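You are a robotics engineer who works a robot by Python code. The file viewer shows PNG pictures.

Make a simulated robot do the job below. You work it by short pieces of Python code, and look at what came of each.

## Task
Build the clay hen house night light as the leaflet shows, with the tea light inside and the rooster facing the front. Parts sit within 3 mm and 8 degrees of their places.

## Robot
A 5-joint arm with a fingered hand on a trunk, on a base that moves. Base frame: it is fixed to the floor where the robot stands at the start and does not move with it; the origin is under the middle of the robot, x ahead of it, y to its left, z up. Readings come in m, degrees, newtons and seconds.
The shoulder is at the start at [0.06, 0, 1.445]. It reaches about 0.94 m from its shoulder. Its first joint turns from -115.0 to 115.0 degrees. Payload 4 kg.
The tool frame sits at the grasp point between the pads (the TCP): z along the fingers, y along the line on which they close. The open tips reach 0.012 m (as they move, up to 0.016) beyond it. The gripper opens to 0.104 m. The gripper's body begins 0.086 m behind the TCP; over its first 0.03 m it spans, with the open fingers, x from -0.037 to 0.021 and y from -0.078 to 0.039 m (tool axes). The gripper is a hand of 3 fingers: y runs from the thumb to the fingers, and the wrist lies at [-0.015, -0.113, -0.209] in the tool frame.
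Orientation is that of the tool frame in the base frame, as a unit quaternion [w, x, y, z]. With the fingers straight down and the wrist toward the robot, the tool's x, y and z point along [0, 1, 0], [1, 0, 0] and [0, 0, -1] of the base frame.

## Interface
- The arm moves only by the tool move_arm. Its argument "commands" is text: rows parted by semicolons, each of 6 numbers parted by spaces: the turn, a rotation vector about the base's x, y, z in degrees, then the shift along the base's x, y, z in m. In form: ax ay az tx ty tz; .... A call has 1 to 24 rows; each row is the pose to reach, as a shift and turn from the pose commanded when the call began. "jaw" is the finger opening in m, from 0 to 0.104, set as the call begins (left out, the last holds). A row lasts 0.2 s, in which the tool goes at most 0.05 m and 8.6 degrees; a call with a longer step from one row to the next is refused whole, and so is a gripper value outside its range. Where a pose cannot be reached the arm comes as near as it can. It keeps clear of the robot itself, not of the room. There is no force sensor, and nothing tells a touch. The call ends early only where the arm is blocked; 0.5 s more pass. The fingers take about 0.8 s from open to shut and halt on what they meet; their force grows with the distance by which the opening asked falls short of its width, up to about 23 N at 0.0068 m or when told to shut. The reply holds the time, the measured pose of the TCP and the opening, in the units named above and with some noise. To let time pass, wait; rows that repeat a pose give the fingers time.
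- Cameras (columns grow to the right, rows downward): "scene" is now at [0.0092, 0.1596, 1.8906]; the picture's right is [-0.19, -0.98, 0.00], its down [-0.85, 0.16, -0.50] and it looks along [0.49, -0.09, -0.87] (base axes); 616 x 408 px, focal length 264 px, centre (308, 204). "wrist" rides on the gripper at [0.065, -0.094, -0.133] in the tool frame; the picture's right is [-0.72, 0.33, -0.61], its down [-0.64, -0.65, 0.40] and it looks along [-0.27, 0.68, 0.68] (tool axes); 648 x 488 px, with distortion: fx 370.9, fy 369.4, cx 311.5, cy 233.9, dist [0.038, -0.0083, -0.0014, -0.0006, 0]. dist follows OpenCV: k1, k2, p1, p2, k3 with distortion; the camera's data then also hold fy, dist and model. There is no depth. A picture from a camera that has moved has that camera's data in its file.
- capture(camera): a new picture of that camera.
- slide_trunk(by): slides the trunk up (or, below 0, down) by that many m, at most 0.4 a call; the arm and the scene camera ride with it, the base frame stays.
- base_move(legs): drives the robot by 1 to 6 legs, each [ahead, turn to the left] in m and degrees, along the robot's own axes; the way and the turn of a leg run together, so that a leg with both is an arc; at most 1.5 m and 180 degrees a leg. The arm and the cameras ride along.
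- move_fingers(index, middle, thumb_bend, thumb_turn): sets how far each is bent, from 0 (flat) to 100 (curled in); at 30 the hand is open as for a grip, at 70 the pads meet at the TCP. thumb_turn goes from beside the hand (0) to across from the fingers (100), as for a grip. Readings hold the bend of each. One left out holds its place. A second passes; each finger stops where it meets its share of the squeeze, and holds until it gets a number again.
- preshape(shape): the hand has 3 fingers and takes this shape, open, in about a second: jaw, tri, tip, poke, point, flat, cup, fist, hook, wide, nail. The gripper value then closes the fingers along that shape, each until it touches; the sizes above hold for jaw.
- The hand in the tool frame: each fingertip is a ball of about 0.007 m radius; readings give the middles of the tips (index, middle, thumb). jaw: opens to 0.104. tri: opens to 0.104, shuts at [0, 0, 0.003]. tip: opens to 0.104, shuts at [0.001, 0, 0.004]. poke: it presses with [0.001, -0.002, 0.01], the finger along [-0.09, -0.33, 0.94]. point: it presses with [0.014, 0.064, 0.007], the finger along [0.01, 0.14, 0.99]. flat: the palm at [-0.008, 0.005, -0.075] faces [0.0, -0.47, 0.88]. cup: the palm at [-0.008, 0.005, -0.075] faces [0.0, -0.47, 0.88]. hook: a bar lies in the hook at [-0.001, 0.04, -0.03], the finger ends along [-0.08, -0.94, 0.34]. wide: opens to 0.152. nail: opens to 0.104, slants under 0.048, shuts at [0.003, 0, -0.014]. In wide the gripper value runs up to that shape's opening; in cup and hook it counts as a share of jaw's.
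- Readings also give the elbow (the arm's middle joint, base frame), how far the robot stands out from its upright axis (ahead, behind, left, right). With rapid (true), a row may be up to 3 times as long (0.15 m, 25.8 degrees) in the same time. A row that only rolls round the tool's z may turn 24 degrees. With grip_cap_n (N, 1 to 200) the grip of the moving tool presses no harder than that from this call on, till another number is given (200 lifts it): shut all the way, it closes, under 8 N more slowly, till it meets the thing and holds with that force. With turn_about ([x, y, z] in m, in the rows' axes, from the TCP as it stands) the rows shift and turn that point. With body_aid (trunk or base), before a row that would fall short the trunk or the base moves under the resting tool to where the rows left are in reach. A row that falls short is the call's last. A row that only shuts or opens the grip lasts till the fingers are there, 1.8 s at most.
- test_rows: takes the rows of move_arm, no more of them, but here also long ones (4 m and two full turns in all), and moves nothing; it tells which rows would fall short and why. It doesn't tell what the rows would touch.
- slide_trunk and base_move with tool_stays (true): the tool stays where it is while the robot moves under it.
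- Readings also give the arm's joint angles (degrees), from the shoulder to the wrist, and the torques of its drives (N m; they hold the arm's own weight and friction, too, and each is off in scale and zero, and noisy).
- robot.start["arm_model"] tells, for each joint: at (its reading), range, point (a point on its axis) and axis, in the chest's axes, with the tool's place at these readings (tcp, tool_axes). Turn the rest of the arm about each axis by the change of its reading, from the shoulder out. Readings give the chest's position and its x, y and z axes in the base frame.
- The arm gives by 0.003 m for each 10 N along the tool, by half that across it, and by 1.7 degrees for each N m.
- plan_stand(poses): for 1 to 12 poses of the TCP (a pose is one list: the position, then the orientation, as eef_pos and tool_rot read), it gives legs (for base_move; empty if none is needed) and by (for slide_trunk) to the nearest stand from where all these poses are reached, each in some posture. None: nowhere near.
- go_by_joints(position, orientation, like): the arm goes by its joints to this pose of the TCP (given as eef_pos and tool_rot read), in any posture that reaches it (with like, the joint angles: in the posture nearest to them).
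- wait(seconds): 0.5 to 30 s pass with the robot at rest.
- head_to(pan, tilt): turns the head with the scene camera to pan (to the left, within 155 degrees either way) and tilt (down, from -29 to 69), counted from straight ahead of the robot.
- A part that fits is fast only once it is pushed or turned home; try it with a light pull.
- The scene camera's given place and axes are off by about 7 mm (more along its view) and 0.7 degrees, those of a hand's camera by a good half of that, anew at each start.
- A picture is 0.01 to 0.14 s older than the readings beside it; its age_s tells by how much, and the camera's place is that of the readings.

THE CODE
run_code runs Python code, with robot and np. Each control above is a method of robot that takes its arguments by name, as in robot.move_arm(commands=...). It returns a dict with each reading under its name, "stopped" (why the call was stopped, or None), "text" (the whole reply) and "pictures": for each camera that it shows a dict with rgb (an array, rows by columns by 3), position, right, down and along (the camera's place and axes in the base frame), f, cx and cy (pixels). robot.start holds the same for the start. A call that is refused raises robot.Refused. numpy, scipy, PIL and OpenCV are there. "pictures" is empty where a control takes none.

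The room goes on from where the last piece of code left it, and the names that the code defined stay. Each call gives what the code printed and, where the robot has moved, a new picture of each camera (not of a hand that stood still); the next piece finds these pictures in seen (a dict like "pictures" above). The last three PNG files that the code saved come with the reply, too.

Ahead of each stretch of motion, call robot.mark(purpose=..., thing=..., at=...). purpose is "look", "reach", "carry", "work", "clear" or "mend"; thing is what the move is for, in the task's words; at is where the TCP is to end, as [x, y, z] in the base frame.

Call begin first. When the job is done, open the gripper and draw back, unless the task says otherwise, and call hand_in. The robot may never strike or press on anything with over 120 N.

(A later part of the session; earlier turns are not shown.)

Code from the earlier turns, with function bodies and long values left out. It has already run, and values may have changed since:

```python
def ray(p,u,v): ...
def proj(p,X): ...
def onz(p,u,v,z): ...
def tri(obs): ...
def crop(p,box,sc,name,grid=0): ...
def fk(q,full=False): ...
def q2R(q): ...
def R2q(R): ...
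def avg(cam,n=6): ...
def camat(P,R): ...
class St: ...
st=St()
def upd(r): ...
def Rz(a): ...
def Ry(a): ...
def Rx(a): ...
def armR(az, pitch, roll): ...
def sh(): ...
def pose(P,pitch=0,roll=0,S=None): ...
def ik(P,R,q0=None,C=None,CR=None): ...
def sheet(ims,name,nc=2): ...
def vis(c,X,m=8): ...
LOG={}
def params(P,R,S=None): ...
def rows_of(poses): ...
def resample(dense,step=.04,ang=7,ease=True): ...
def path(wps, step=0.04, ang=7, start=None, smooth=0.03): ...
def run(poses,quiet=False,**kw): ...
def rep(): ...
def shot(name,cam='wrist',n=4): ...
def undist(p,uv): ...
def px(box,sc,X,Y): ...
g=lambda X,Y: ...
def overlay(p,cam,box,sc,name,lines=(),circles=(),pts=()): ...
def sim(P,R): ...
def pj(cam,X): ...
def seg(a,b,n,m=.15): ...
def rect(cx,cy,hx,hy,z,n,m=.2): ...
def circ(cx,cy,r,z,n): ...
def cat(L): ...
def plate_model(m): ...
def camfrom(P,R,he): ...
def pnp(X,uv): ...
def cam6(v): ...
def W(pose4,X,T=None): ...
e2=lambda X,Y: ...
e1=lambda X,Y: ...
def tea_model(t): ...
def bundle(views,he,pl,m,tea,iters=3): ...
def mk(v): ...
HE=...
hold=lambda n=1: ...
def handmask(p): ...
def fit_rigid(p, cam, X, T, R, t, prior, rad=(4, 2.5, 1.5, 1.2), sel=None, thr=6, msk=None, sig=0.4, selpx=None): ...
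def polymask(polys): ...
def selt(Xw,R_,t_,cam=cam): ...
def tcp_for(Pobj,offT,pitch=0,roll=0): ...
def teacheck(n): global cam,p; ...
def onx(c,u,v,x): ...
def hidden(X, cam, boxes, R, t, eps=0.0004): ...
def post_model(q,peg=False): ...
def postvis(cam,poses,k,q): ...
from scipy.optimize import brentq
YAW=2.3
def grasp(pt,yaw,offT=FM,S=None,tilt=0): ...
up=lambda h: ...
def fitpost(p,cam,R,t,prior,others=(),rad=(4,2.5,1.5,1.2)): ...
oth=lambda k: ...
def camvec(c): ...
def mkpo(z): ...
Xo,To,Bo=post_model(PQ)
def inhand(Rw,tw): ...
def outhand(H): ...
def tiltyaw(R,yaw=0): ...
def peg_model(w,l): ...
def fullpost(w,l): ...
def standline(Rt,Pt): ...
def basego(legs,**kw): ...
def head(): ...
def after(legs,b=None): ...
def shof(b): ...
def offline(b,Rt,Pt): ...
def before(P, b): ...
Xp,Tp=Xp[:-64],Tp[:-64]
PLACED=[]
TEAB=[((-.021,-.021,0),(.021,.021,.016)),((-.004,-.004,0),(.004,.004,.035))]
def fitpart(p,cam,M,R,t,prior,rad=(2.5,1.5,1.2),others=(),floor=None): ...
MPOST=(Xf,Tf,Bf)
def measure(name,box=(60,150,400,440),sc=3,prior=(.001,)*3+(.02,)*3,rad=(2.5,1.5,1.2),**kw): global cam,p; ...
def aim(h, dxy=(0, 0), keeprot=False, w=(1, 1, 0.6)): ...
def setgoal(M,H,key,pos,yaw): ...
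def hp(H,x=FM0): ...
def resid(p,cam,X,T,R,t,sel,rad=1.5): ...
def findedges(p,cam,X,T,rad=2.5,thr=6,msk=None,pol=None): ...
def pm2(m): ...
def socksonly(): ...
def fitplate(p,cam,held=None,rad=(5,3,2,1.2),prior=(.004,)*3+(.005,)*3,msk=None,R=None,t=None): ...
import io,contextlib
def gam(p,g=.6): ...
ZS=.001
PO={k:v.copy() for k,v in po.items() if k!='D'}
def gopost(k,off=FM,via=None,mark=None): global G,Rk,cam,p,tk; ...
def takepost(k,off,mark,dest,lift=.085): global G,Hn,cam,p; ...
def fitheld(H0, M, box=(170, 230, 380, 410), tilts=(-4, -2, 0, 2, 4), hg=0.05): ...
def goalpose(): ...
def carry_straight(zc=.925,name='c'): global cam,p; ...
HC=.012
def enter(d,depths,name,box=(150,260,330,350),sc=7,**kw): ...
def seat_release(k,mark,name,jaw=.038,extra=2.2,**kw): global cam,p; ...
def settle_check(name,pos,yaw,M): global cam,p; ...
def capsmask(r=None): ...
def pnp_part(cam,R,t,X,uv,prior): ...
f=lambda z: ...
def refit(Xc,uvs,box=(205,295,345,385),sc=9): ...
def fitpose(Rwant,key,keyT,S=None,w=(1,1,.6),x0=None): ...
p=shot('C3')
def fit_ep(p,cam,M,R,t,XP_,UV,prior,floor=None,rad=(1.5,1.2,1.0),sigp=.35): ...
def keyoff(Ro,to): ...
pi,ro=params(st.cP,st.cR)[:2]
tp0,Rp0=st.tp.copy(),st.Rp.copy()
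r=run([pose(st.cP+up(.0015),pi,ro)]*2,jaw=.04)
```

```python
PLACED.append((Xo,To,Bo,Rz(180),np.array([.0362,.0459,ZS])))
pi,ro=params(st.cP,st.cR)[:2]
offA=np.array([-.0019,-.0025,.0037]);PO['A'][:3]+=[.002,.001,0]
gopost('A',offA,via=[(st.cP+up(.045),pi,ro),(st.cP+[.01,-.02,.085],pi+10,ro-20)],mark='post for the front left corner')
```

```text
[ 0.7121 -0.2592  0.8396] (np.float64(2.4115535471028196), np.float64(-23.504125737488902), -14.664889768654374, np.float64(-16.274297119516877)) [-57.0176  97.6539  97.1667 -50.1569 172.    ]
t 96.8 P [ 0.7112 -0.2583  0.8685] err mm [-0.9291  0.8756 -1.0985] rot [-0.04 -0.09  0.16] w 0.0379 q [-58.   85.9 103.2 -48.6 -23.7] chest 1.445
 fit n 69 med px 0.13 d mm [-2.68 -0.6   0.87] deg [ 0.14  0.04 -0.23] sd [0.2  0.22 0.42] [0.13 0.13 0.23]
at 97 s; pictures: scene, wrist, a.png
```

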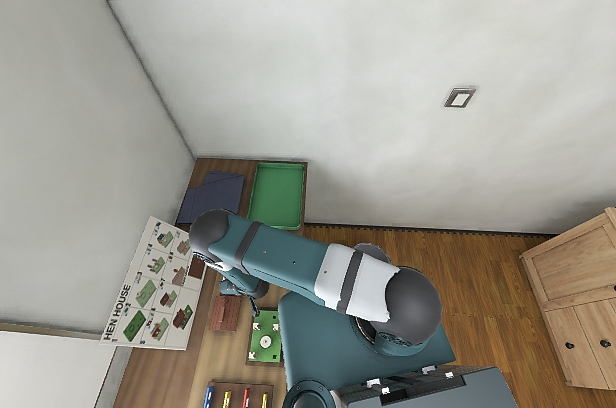

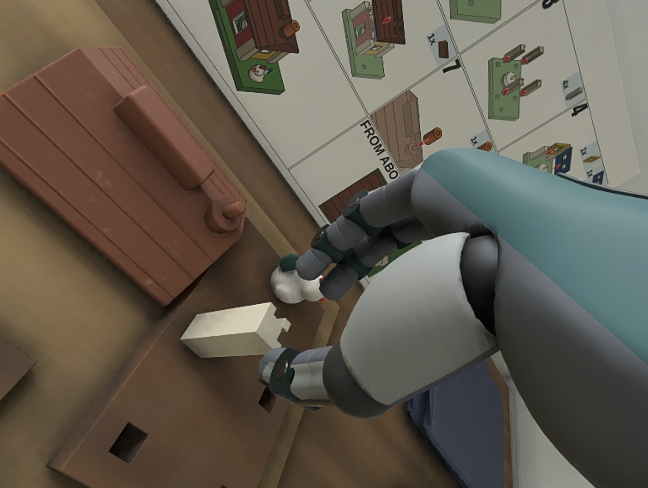

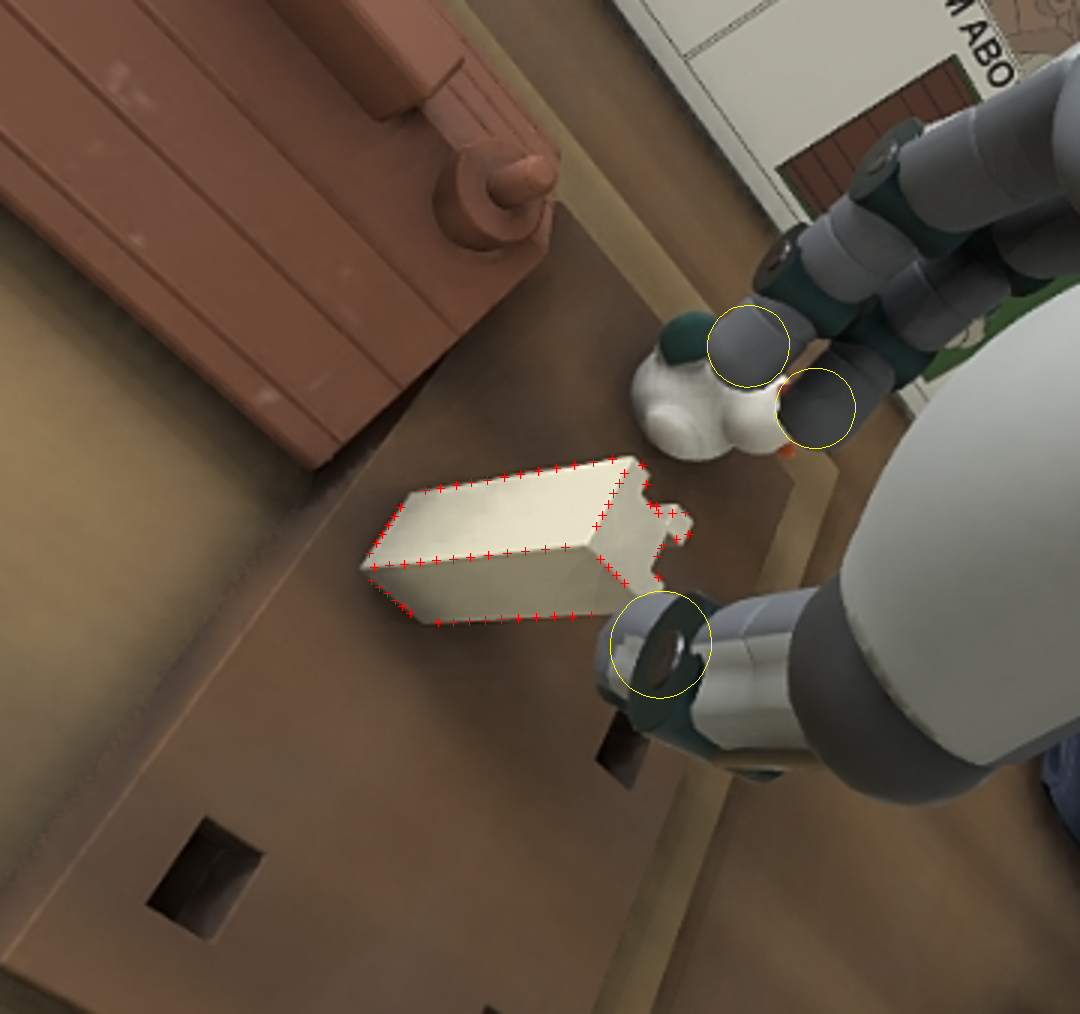

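```python
G=grasp(tk+up(.049),YAW,offA)
r=run(path([(G[0]+up(.015),G[2],G[3]),(G[0],G[2],G[3])],step=.02))
p=shot('pickA2');cam=camfrom(st.cP,st.cR,HE)
Rk,tk,P_=fitpost(p,cam,Rk,tk,[.002,.002,.001,.005,.005,.01])
for t in [offA]+list(np.array(r['fingertips'])):print(Rz(-YAW)@(st.cP+st.cR@t-tk)*1000)
overlay(p,cam,(180,230,380,410),5,'a.png',pts=P_)
```

```text
t 97.5 P [ 0.7088 -0.2591  0.8398] err mm [-0.6466  0.6712  0.3426] rot [0.08 0.07 0.14] w 0.0379 q [-57.9  91.   97.9 -48.4 -23.7] chest 1.4456
 fit n 62 med px 0.11 d mm [-0.9  -0.76  0.08] deg [-0.03 -0.05 -0.05] sd [0.19 0.19 0.32] [0.13 0.13 0.24]
[ 0.9251  0.7199 48.9229]
[29.1251  8.719  46.7063]
[28.7251 -7.7739 50.442 ]
[-23.9749   2.7923  49.7205]
at 98 s; pictures: scene, wrist, a.png
```

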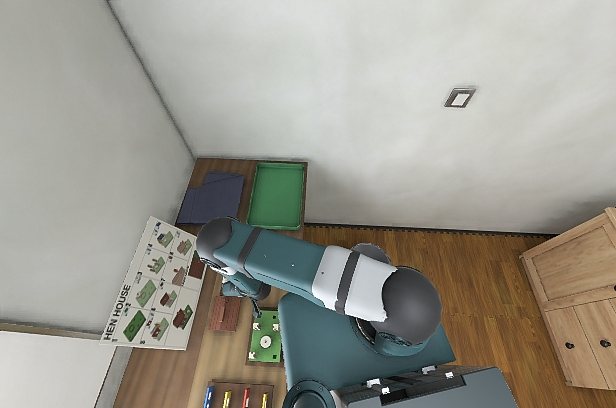

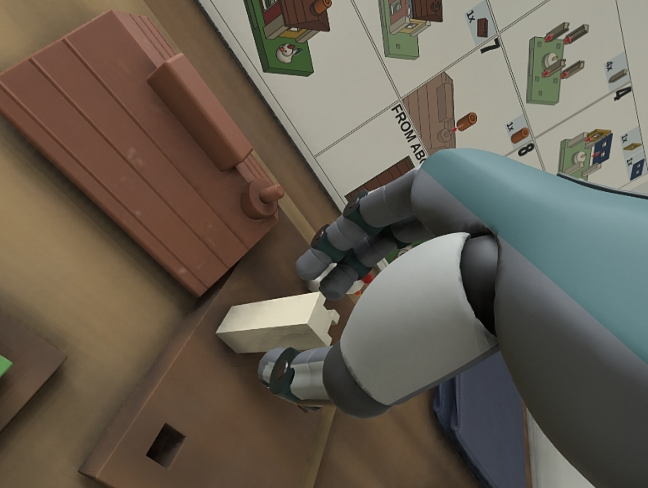

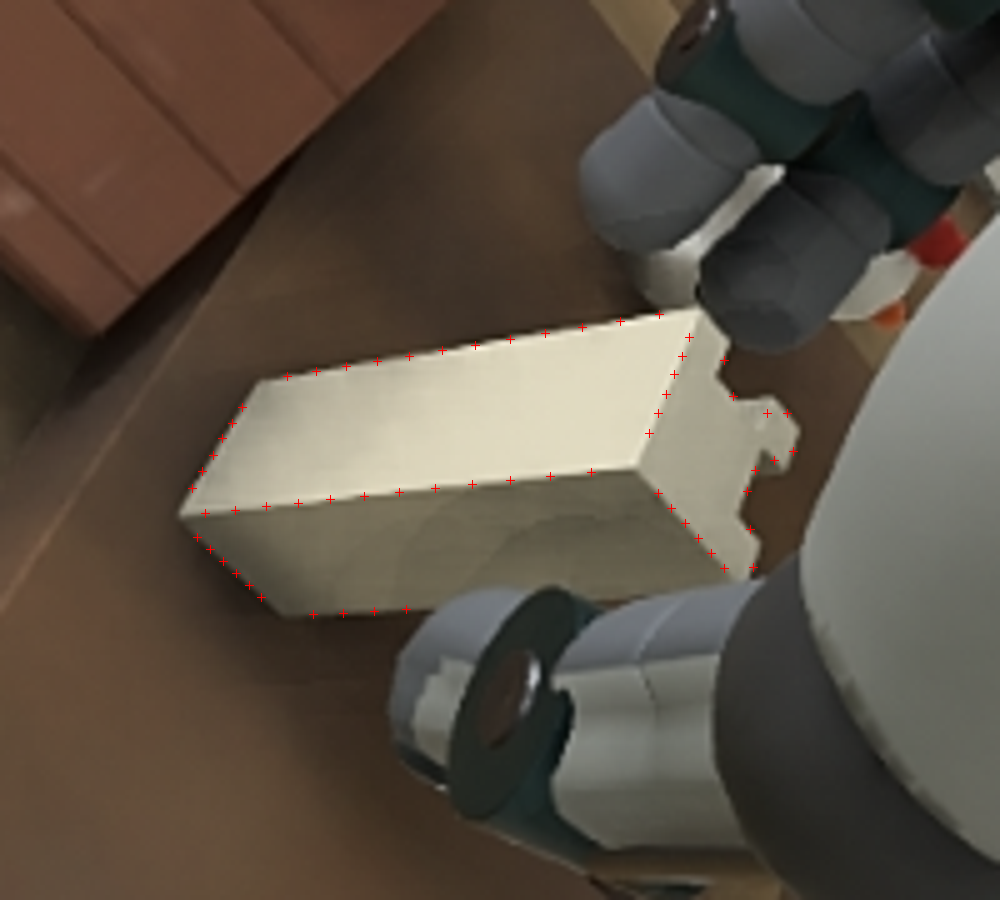

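```python
Pg=st.cP+[-.0008,-.0012,0]
r=run([pose(Pg,G[2],G[3])]*2,jaw=0,grip_cap_n=11);print(r['fingertips'],r['width'])
H0=inhand(Rk,tk)
p=shot('pickA3');cam=camfrom(st.cP,st.cR,HE);Hn=fitheld(H0,(Xo,To,Bo))
for t in np.array(r['fingertips']):print(Rz(-90)@hp(Hn,t))
```

```text
t 98.4 P [ 0.7084 -0.2602  0.84  ] err mm [-0.2466  0.7712  0.5426] rot [-0.08 -0.09  0.32] w 0.019 q [-57.8  91.   98.1 -48.6 -23.8] chest 1.4456
[[0.0058, 0.0173, 0.0043], [-0.0106, 0.0184, 0.0033], [0.0006, -0.017, 0.0032]] 0.019
 fit n 50 med px 0.09 d mm [-0.   -0.   -0.02] deg [0.02 0.03 0.  ] sd [0.21 0.22 0.4 ] [0.18 0.17 0.29]
turn in hand [0.21 0.56 0.02] hp [-0.12  1.32 49.83] was [ 0.44  2.58 48.95]
[18.63  7.52 47.38]
[19.71 -8.04 52.64]
[-15.68   2.73  49.48]
at 98 s; pictures: scene, wrist, a.png
```

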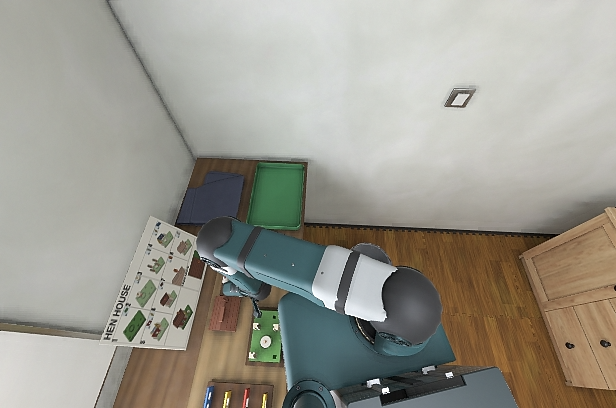

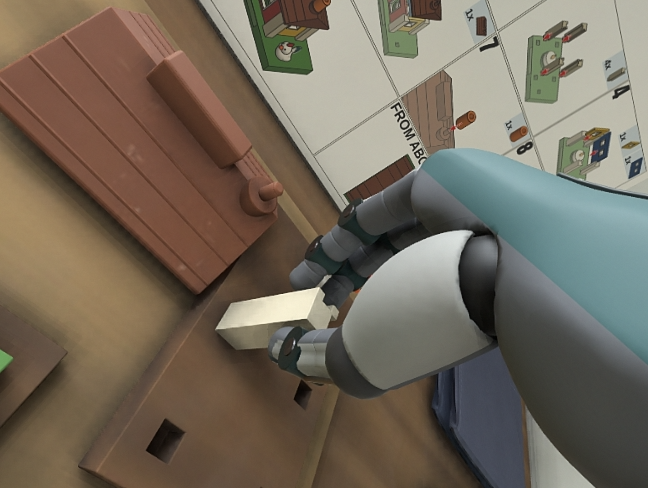

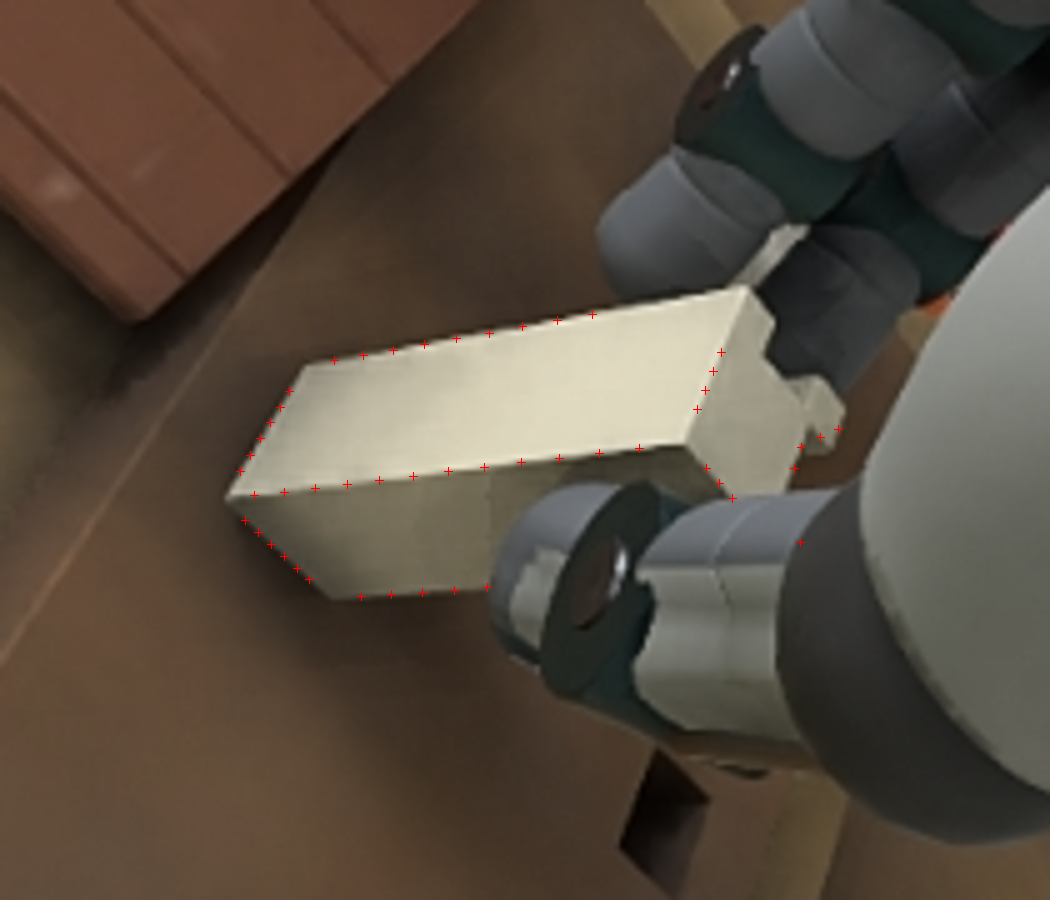

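```python
r=run(hold(2),jaw=0);print(r['fingertips'],r['width'])
robot.mark(purpose='carry',thing='post for the front left corner',at=[.546,-.045,.842])
P0_=st.cP.copy();H0=Hn
if r['width']<.0175:
    r=run([pose(P0_+up(h_),G[2],G[3]) for h_ in(.005,.013,.028,.055,.078,.087)]);print(r['fingertips'])
    p=shot('heldA');cam=camfrom(st.cP,st.cR,HE);Hn=fitheld(H0,MPOST)
    for t in np.array(r['fingertips']):print(Rz(-90)@hp(Hn,t))
```

```text
t 99.3 P [ 0.7085 -0.26    0.8398] err mm [-0.1466  0.9712  0.3426] rot [-0.08 -0.09  0.32] w 0.0135 q [-57.8  91.   98.1 -48.6 -23.8] chest 1.4456
[[0.0056, 0.0148, 0.0039], [-0.0112, 0.0151, 0.0045], [-0.0001, -0.0134, 0.0025]] 0.0135
t 100.9 P [ 0.7096 -0.2591  0.9276] err mm [0.9534 1.8712 1.1426] rot [-0.08 -0.09  0.32] w 0.0139 q [-57.8  76.2 112.9 -48.6 -23.8] chest 1.4456
[[0.0059, 0.0142, 0.0038], [-0.0112, 0.0151, 0.0045], [-0.0005, -0.014, 0.0026]]
 fit n 56 med px 0.09 d mm [-0.    0.    0.01] deg [-0.01 -0.01  0.03] sd [0.23 0.24 0.42] [0.19 0.19 0.3 ]
turn in hand [0.97 0.08 1.84] hp [-0.03  1.35 48.87] was [-0.12  1.32 49.83]
[15.79  7.16 46.73]
[16.15 -9.48 50.81]
[-12.6    2.2   49.36]
at 101 s; pictures: scene, wrist, a.png
```

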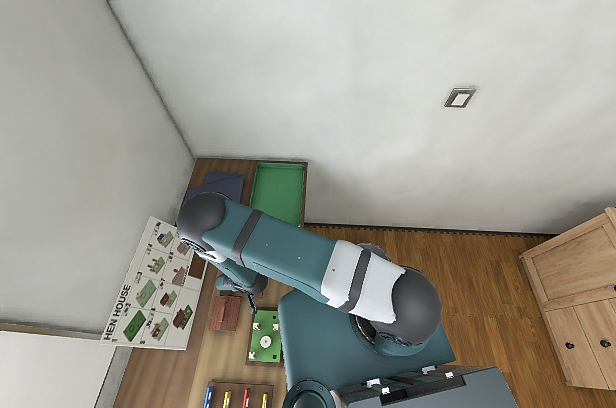

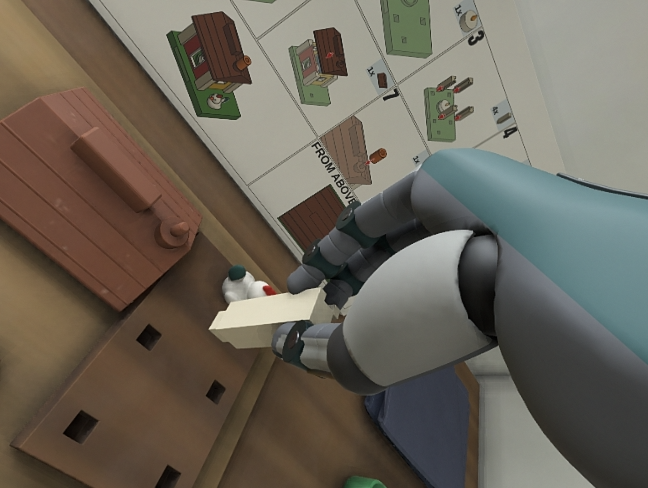

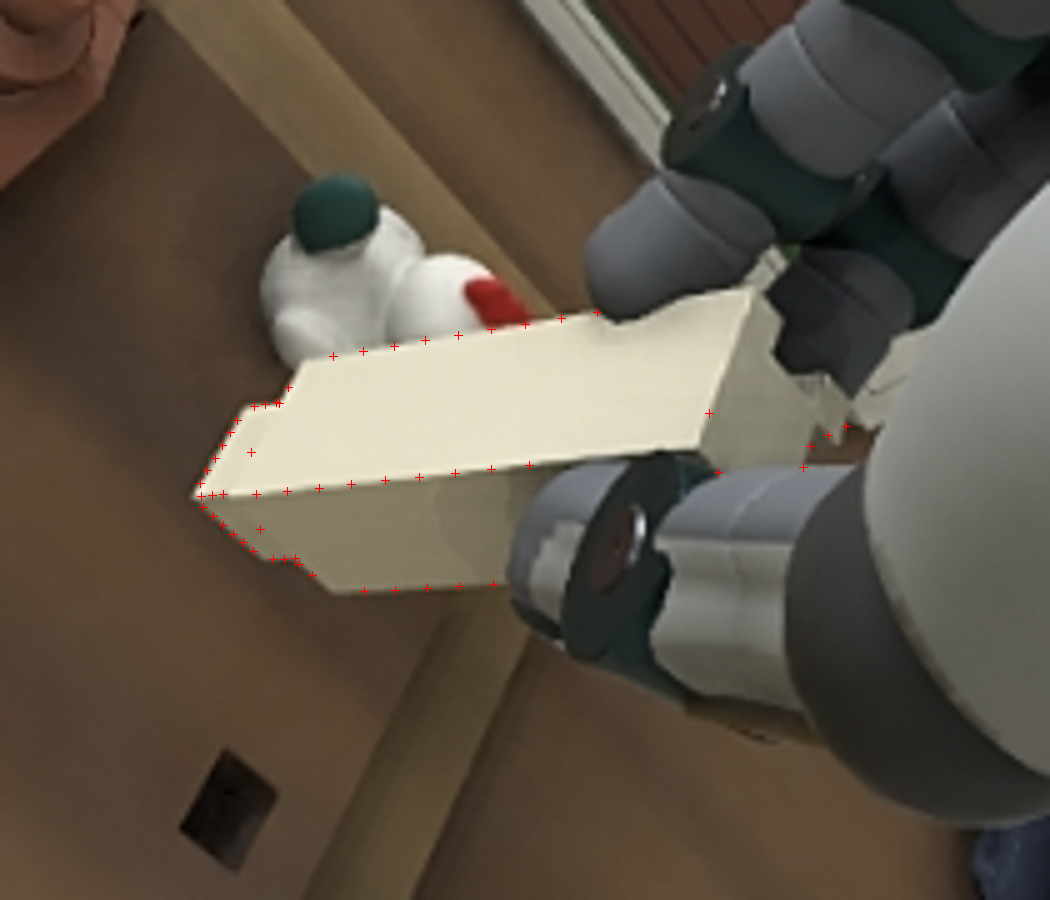

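```python
PO.pop('A',None)
st.Rp,st.tp=Rz(2.25),np.array([.5815,-.0915,.791])
setgoal(MPOST,Hn,[0,0,-.0106],[-.036,.046,ZS],-90)
Rt,Pt=goalpose();a=brentq(lambda a:offline(after([[a,0]]),Rt,Pt),-.8,.8);b=after([[a,0]]);print(a,b,ik(Pt,Rt,C=np.r_[b[:2],st.C[2]],CR=Rz(b[2])))
carry_straight(zc=.932,name='cA')
A=aim(HC+.010)
r=run(path([A],step=.025))
k=measure('A1')
```

```text
-0.21216931958078922 [  0.2138   0.1264 -74.1805] (array([-54.7289,  94.4779, 112.005 , -66.9321, -25.3103]), array([-0.001 ,  0.0007,  0.    , -0.0055, -0.0078, -0.007 ]))
every row is in reach
fingertips at the last pose, as now bent (base frame): [[0.616, -0.243, 0.927], [0.618, -0.259, 0.932], [0.588, -0.25, 0.93]]
t 102.1 P [ 0.6014 -0.2482  0.9332] err mm [-1.4463 -0.1472  1.2   ] rot [-0.25 -0.04  0.14] w 0.0124 q [-54.8  79.7 127.8 -68.1 -25.4] chest 1.4456
 fit n 55 med px 0.06 d mm [-0.16 -1.8  -0.3 ] deg [-2.62  0.09 -3.29] sd [0.23 0.26 0.42] [0.18 0.23 0.3 ]
leg -0.16659753942734679
stopped None base [  0.2227   0.0866 -74.7   ] chest [0.2267 0.0789 1.4444] -74.31 sh [0.2429 0.0211 1.4443]
t 103.7 P [ 0.5569 -0.091   0.9325] err mm [-0.3464  0.1645  2.2391] rot [-0.12 -0.    0.18] w 0.0138 q [-54.7  79.7 127.7 -68.  -25.5] chest 1.4444
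off line -0.00353728570104804
 aim [ 0.5448 -0.0446  0.8663] 2.81 -21.05 left [ 0.19 -0.04  0.34]
t 105.1 P [ 0.5438 -0.0417  0.8687] err mm [-1.0099  2.9397  2.3518] rot [-0.31 -0.03  0.31] w 0.013 q [-61.6  91.7 119.4 -70.9 -21.6] chest 1.4452
 fit n 21 med px 0.09 d mm [ 0.75 -1.38 -3.17] deg [ 0.17 -0.04 -0.06] sd [0.49 0.44 0.59] [0.19 0.23 0.26]
 fit n 67 med px 0.13 d mm [-0.31  0.19  0.39] deg [ 0.12  0.14 -0.2 ] sd [0.16 0.18 0.31] [0.1  0.12 0.06]
 fit n 63 med px 0.14 d mm [-0.05  0.18  0.35] deg [ 1.23 -0.08  2.28] sd [0.26 0.23 0.45] [0.16 0.19 0.3 ]
A1 key off mm [-0.65  1.53 24.82] turn [ 1.12 -0.26  2.88]
at 105 s; pictures: scene, wrist, a.png
```

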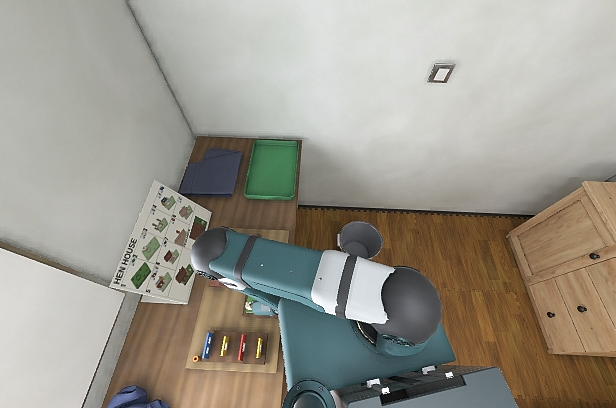

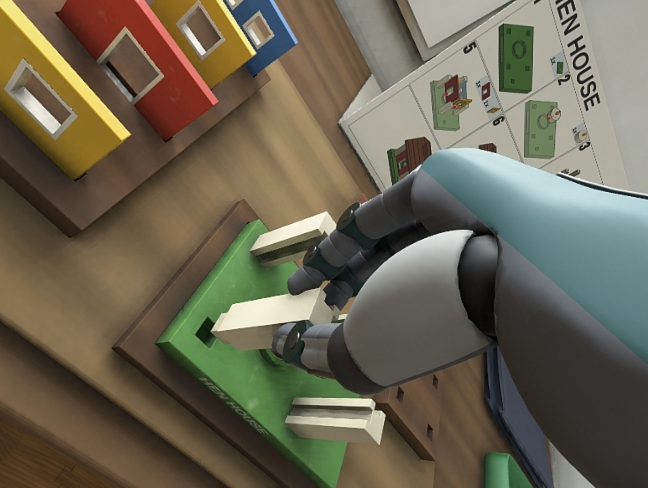

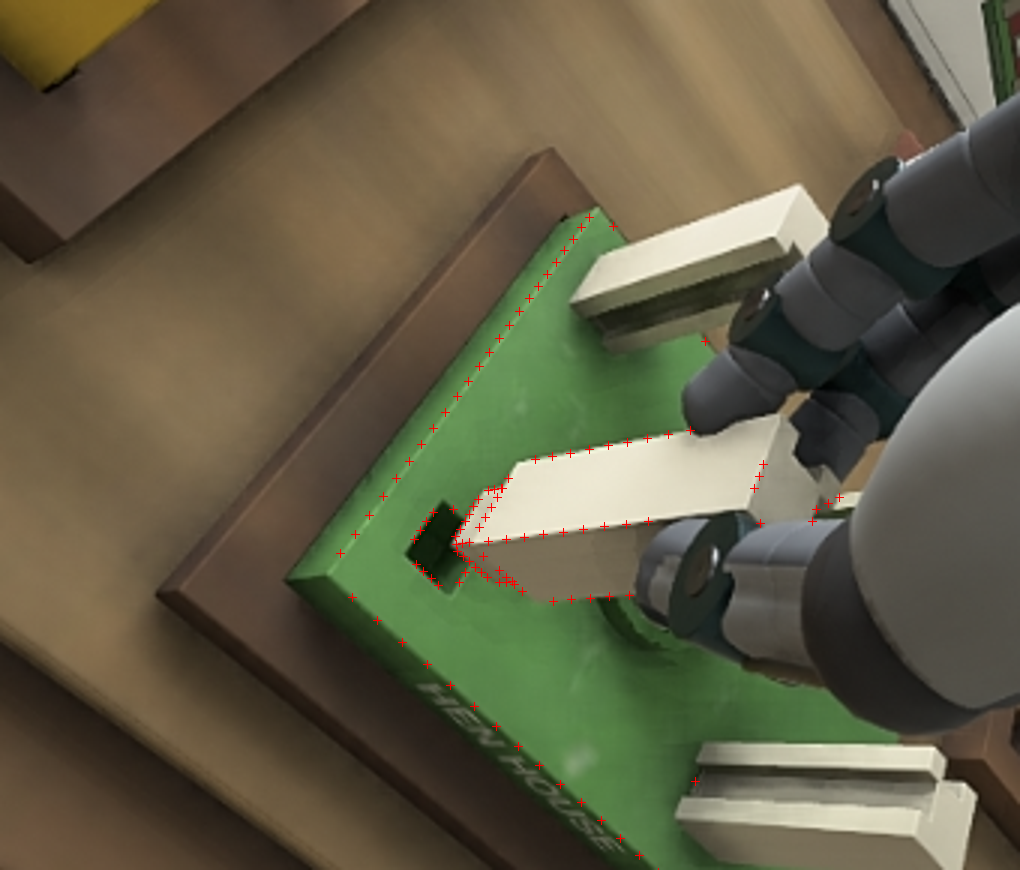

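```python
def basego(legs,**kw):
    C0,h0,P0_,R0_=st.C.copy(),head(),st.cP.copy(),st.cR.copy()
    r=robot.base_move(legs=legs,**kw);upd(r)
    if kw.get('tool_stays'): st.cP,st.cR=pose(st.P,*params(st.P,st.R)[:2])
    else:
        D=Rz(head()-h0);st.cP=np.r_[st.C[:2],C0[2]]+D@(P0_-C0);st.cR=D@R0_
    print('stopped',r['stopped'],'cut short' in r['text'],'chest',st.C,round(head(),2),'sh',sh());rep();return r
_fp=fitplate
def fitplate(p,cam,held=None,rad=(5,3,2,1.2),prior=(.004,)*3+(.005,)*3,msk=None,R=None,t=None):
    msk=capsmask() if msk is None else msk
    X=np.vstack([Xp]+[q[0]@q[3].T+q[4] for q in PLACED]);T=np.vstack([Tp]+[q[1]@q[3].T for q in PLACED]);n0=len(Xp)
    def vis_(Xw,R_,t_):
        ok=~hidden(Xw,cam,TEAB,R_,t_)
        for _,_,B,R,t in PLACED:
            ok[:n0]&=~hidden(Xw[:n0],cam,[(np.array(lo)-[.0012,.0012,.001],np.array(hi)+.0012) for lo,hi in B],R_@R,t_+R_@t,eps=0)
            ok[n0:]&=~hidden(Xw[n0:],cam,B,R_@R,t_+R_@t)
        if held is not None: ok&=~hidden(Xw,cam,[(np.array(lo)-.0012,np.array(hi)+.0012) for lo,hi in held[0]],held[1],held[2],eps=0)
        return ok
    R=st.Rp if R is None else R;t=st.tp if t is None else t
    c=R.T@(cam['position']-t);safe=np.ones(len(X),bool)
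    safe[:24]=c[0]<.05;safe[24:48]=c[1]>-.1;safe[48:72]=c[0]>-.05;safe[72:96]=c[1]<.058
    best=None
    for d in([0,0,0],[.002,0,0],[-.002,0,0],[0,.002,0],[0,-.002,0]):
        with contextlib.redirect_stdout(io.StringIO()):
            R1,t1,P=fit_rigid(p,cam,X,T,R,t+d,prior,rad=rad,sel=lambda *a:vis_(*a)&safe,msk=msk)
        if best is None or len(P)>len(best[2]):best=R1,t1,P
    R1,t1,P=fit_rigid(p,cam,X,T,best[0],best[1],np.array(prior)*.6,rad=(1,.8),sel=vis_,msk=msk)
    print('  plate moved',((t1-t)*1000).round(2),tiltyaw(R1@R.T))
    return R1,t1,P
k=measure('A1b')
A=aim(HC+.0015,w=(1,1,1.1))
r=run([pose(A[0]+up(.005),A[1],A[2]),pose(A[0]+up(.001),A[1],A[2]),pose(*A)]);print(r['joint torques'])
k=measure('A2',box=(180,275,350,370),sc=7)
```

```text
fit n 152 med px 0.19 d mm [ 0.04  0.01 -0.06] deg [-0.01  0.07 -0.15] sd [0.09 0.08 0.15] [0.06 0.11 0.05]
  plate moved [ 0.25 -0.32 -0.57] [-0.05 -0.04  0.05]
 fit n 63 med px 0.14 d mm [ 0.01  0.   -0.01] deg [ 0.01 -0.    0.16] sd [0.25 0.23 0.45] [0.16 0.19 0.3 ]
A1b key off mm [-0.83  1.88 25.46] turn [ 1.18 -0.22  2.99]
 aim [ 0.5455 -0.0472  0.8544] 2.87 -19.95 left [ 1.85 -0.45  0.99]
t 106.0 P [ 0.5443 -0.0464  0.8584] err mm [-1.2063  0.8135  3.9966] rot [-0.05 -0.25  0.41] w 0.013 q [-60.8  93.4 117.1 -70.4 -20. ] chest 1.4452
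[-0.61, -14.97, -0.23, 2.87, 0.07, -0.8, 0.17]
 fit n 143 med px 0.17 d mm [-0.02  0.01 -0.04] deg [-0.01  0.1  -0.19] sd [0.08 0.07 0.13] [0.06 0.09 0.05]
  plate moved [-1.05  0.68 -0.2 ] [-0.22  0.    0.01]
 fit n 64 med px 0.09 d mm [ 0.1  -0.05 -0.06] deg [-0.02 -0.04  0.24] sd [0.24 0.22 0.43] [0.16 0.18 0.3 ]
A2 key off mm [ 1.14 -0.78 13.81] turn [ 2.03 -0.56  1.22]
at 106 s; pictures: scene, wrist, a.png
```

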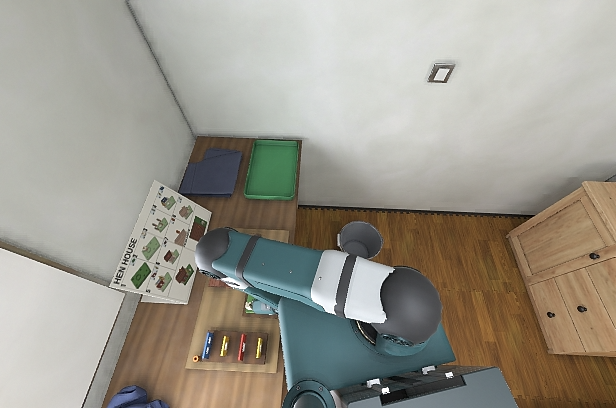

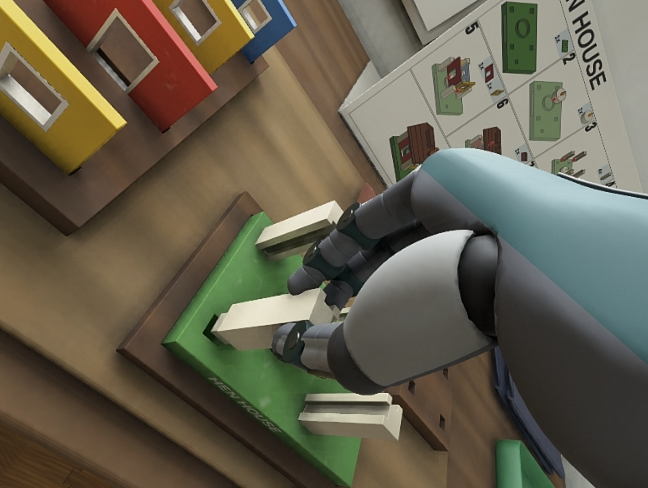

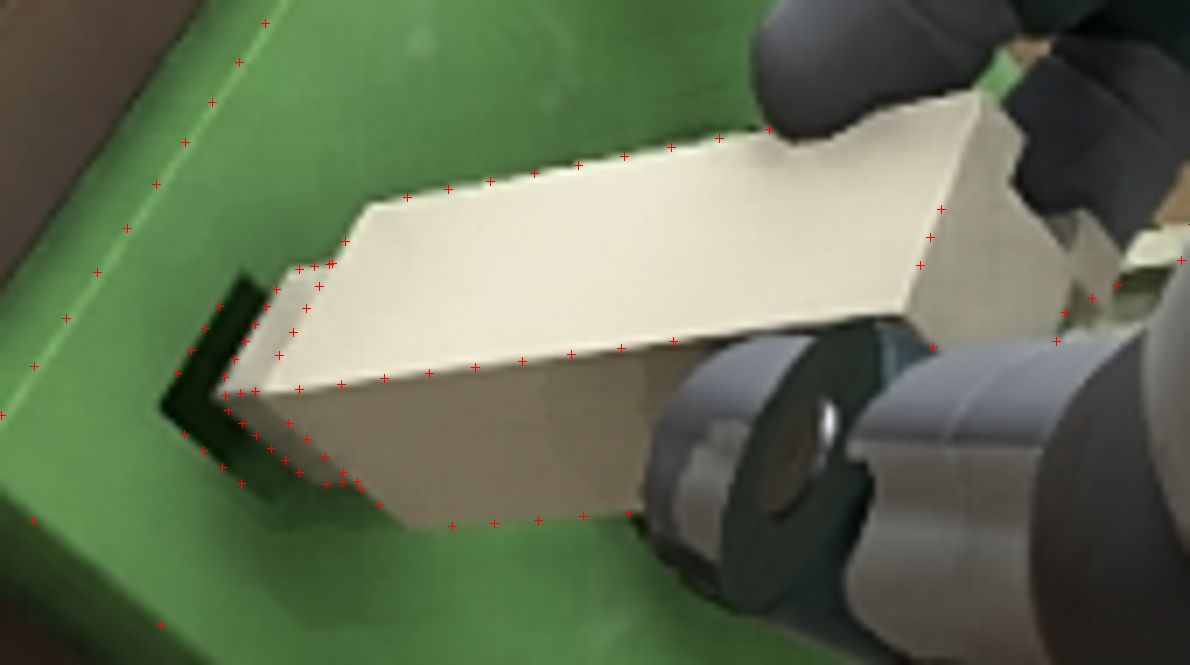

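```python
k=enter([-.95,.65],[.4,1.9,4.4],'A3',box=(180,275,350,370),sc=7)
```

```text
t 107.0 P [ 0.5447 -0.0447  0.852 ] err mm [0.1664 1.8979 1.9953] rot [-0.05 -0.25  0.34] w 0.0141 q [-60.9  94.3 116.2 -70.4 -20. ] chest 1.4452
[0.01, -14.62, -0.34, 2.75, 0.07, -0.69, 0.11] [[0.0064, 0.0141, 0.0031], [-0.0116, 0.0154, 0.0028], [-0.0011, -0.014, 0.003]]
 fit n 141 med px 0.18 d mm [ 0.01  0.03 -0.04] deg [-0.02  0.1  -0.23] sd [0.08 0.07 0.12] [0.06 0.09 0.05]
  plate moved [-0.48  0.04  0.57] [0.03 0.14 0.04]
 fit n 52 med px 0.10 d mm [-0.37  0.07 -0.24] deg [ 0.15  0.8  -0.8 ] sd [0.22 0.21 0.4 ] [0.18 0.2  0.3 ]
A3 key off mm [ 0.2  -0.05  8.49] turn [2.18 0.08 0.44]
at 107 s; pictures: scene, wrist, a.png
```

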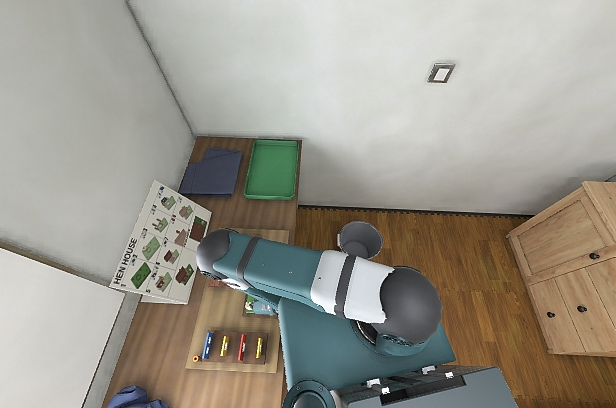

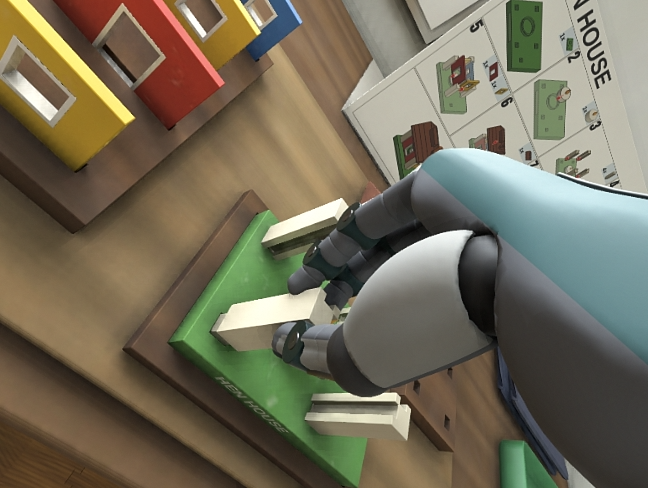

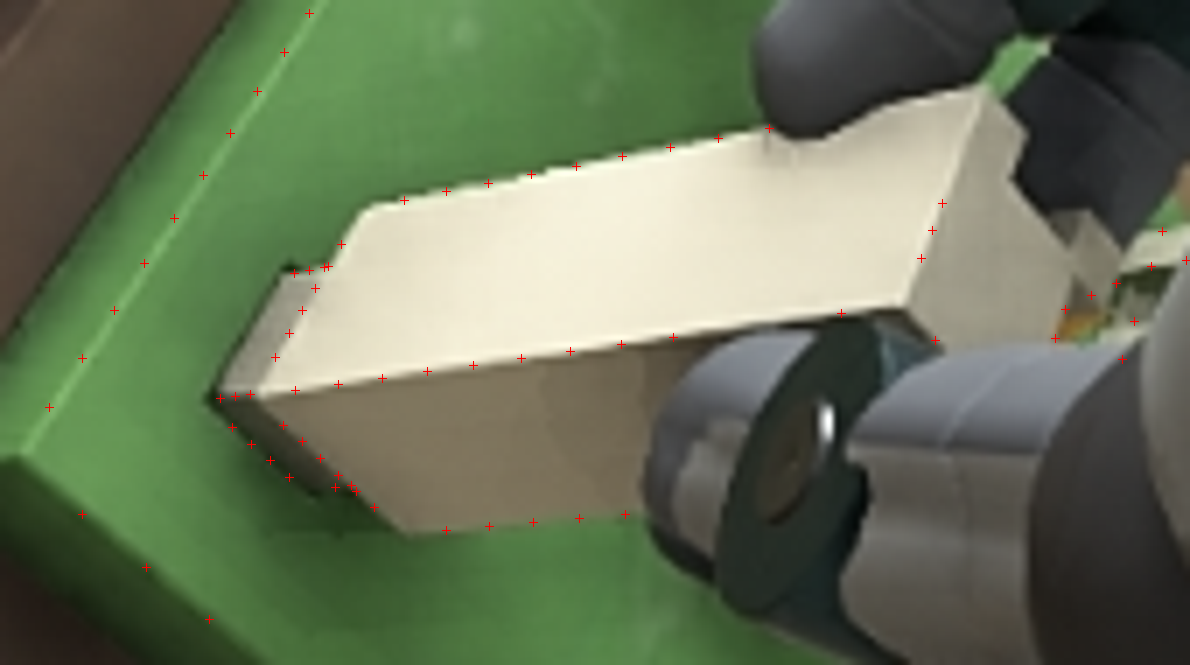

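```python
robot.mark(purpose='work',thing='post for the front left corner',at=list(st.cP+up(-.0085)))
pi,ro=params(st.cP,st.cR)[:2];tp0,Rp0=st.tp.copy(),st.Rp.copy()
r=run([pose(st.cP+d,pi,ro) for d in([0,.0002,-.0035],[0,.0007,-.0075],[0,.0012,-.0103])]);print(r['joint torques'])
robot.mark(purpose='clear',thing='post for the front left corner',at=list(st.cP+up(.06)))
r=run([pose(st.cP+up(.001),pi,ro)]*3,jaw=.038);print(r['fingertips'])
d,R=settle_check('A4',np.array([-.036,.046,ZS]),-90,(Xo,To,Bo))
crop(p,(0,0,320,250),4,'b.png',10)
crop(LOG['w4'],(0,20,280,320),4,'c.png',10)
crop(p,(150,180,420,488),4,'a.png')
```

```text
t 108.0 P [ 0.5426 -0.0445  0.8436] err mm [-1.9336  0.8979  3.8953] rot [ 0.04 -0.19 -0.05] w 0.0147 q [-61.1  95.8 114.5 -70.3 -19.8] chest 1.4453
[0.09, -13.62, -0.4, 2.84, 0.05, -0.25, 0.14]
t 109.4 P [ 0.5428 -0.0447  0.8434] err mm [-1.7336  0.6979  2.6953] rot [ 0.04 -0.01  0.13] w 0.0376 q [-61.1  95.8 114.5 -70.3 -19.8] chest 1.4452
[[0.0062, 0.0262, 0.0041], [-0.0113, 0.0263, 0.0035], [-0.002, -0.028, 0.0032]]
 fit n 119 med px 0.15 d mm [ 0.02 -0.    0.  ] deg [-0.01  0.11 -0.3 ] sd [0.08 0.08 0.11] [0.07 0.07 0.06]
  plate moved [ 0.65 -0.56  0.33] [-0.31 -0.06  0.08]
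 fit n 64 med px 0.09 d mm [-0.48  0.23  0.26] deg [0.27 0.04 0.37] sd [0.21 0.2  0.38] [0.16 0.15 0.25]
A4 placed off [-0.47  0.25  0.26] [0.27 0.03 0.37]
at 109 s; pictures: scene, wrist, b.png, c.png, a.png
```

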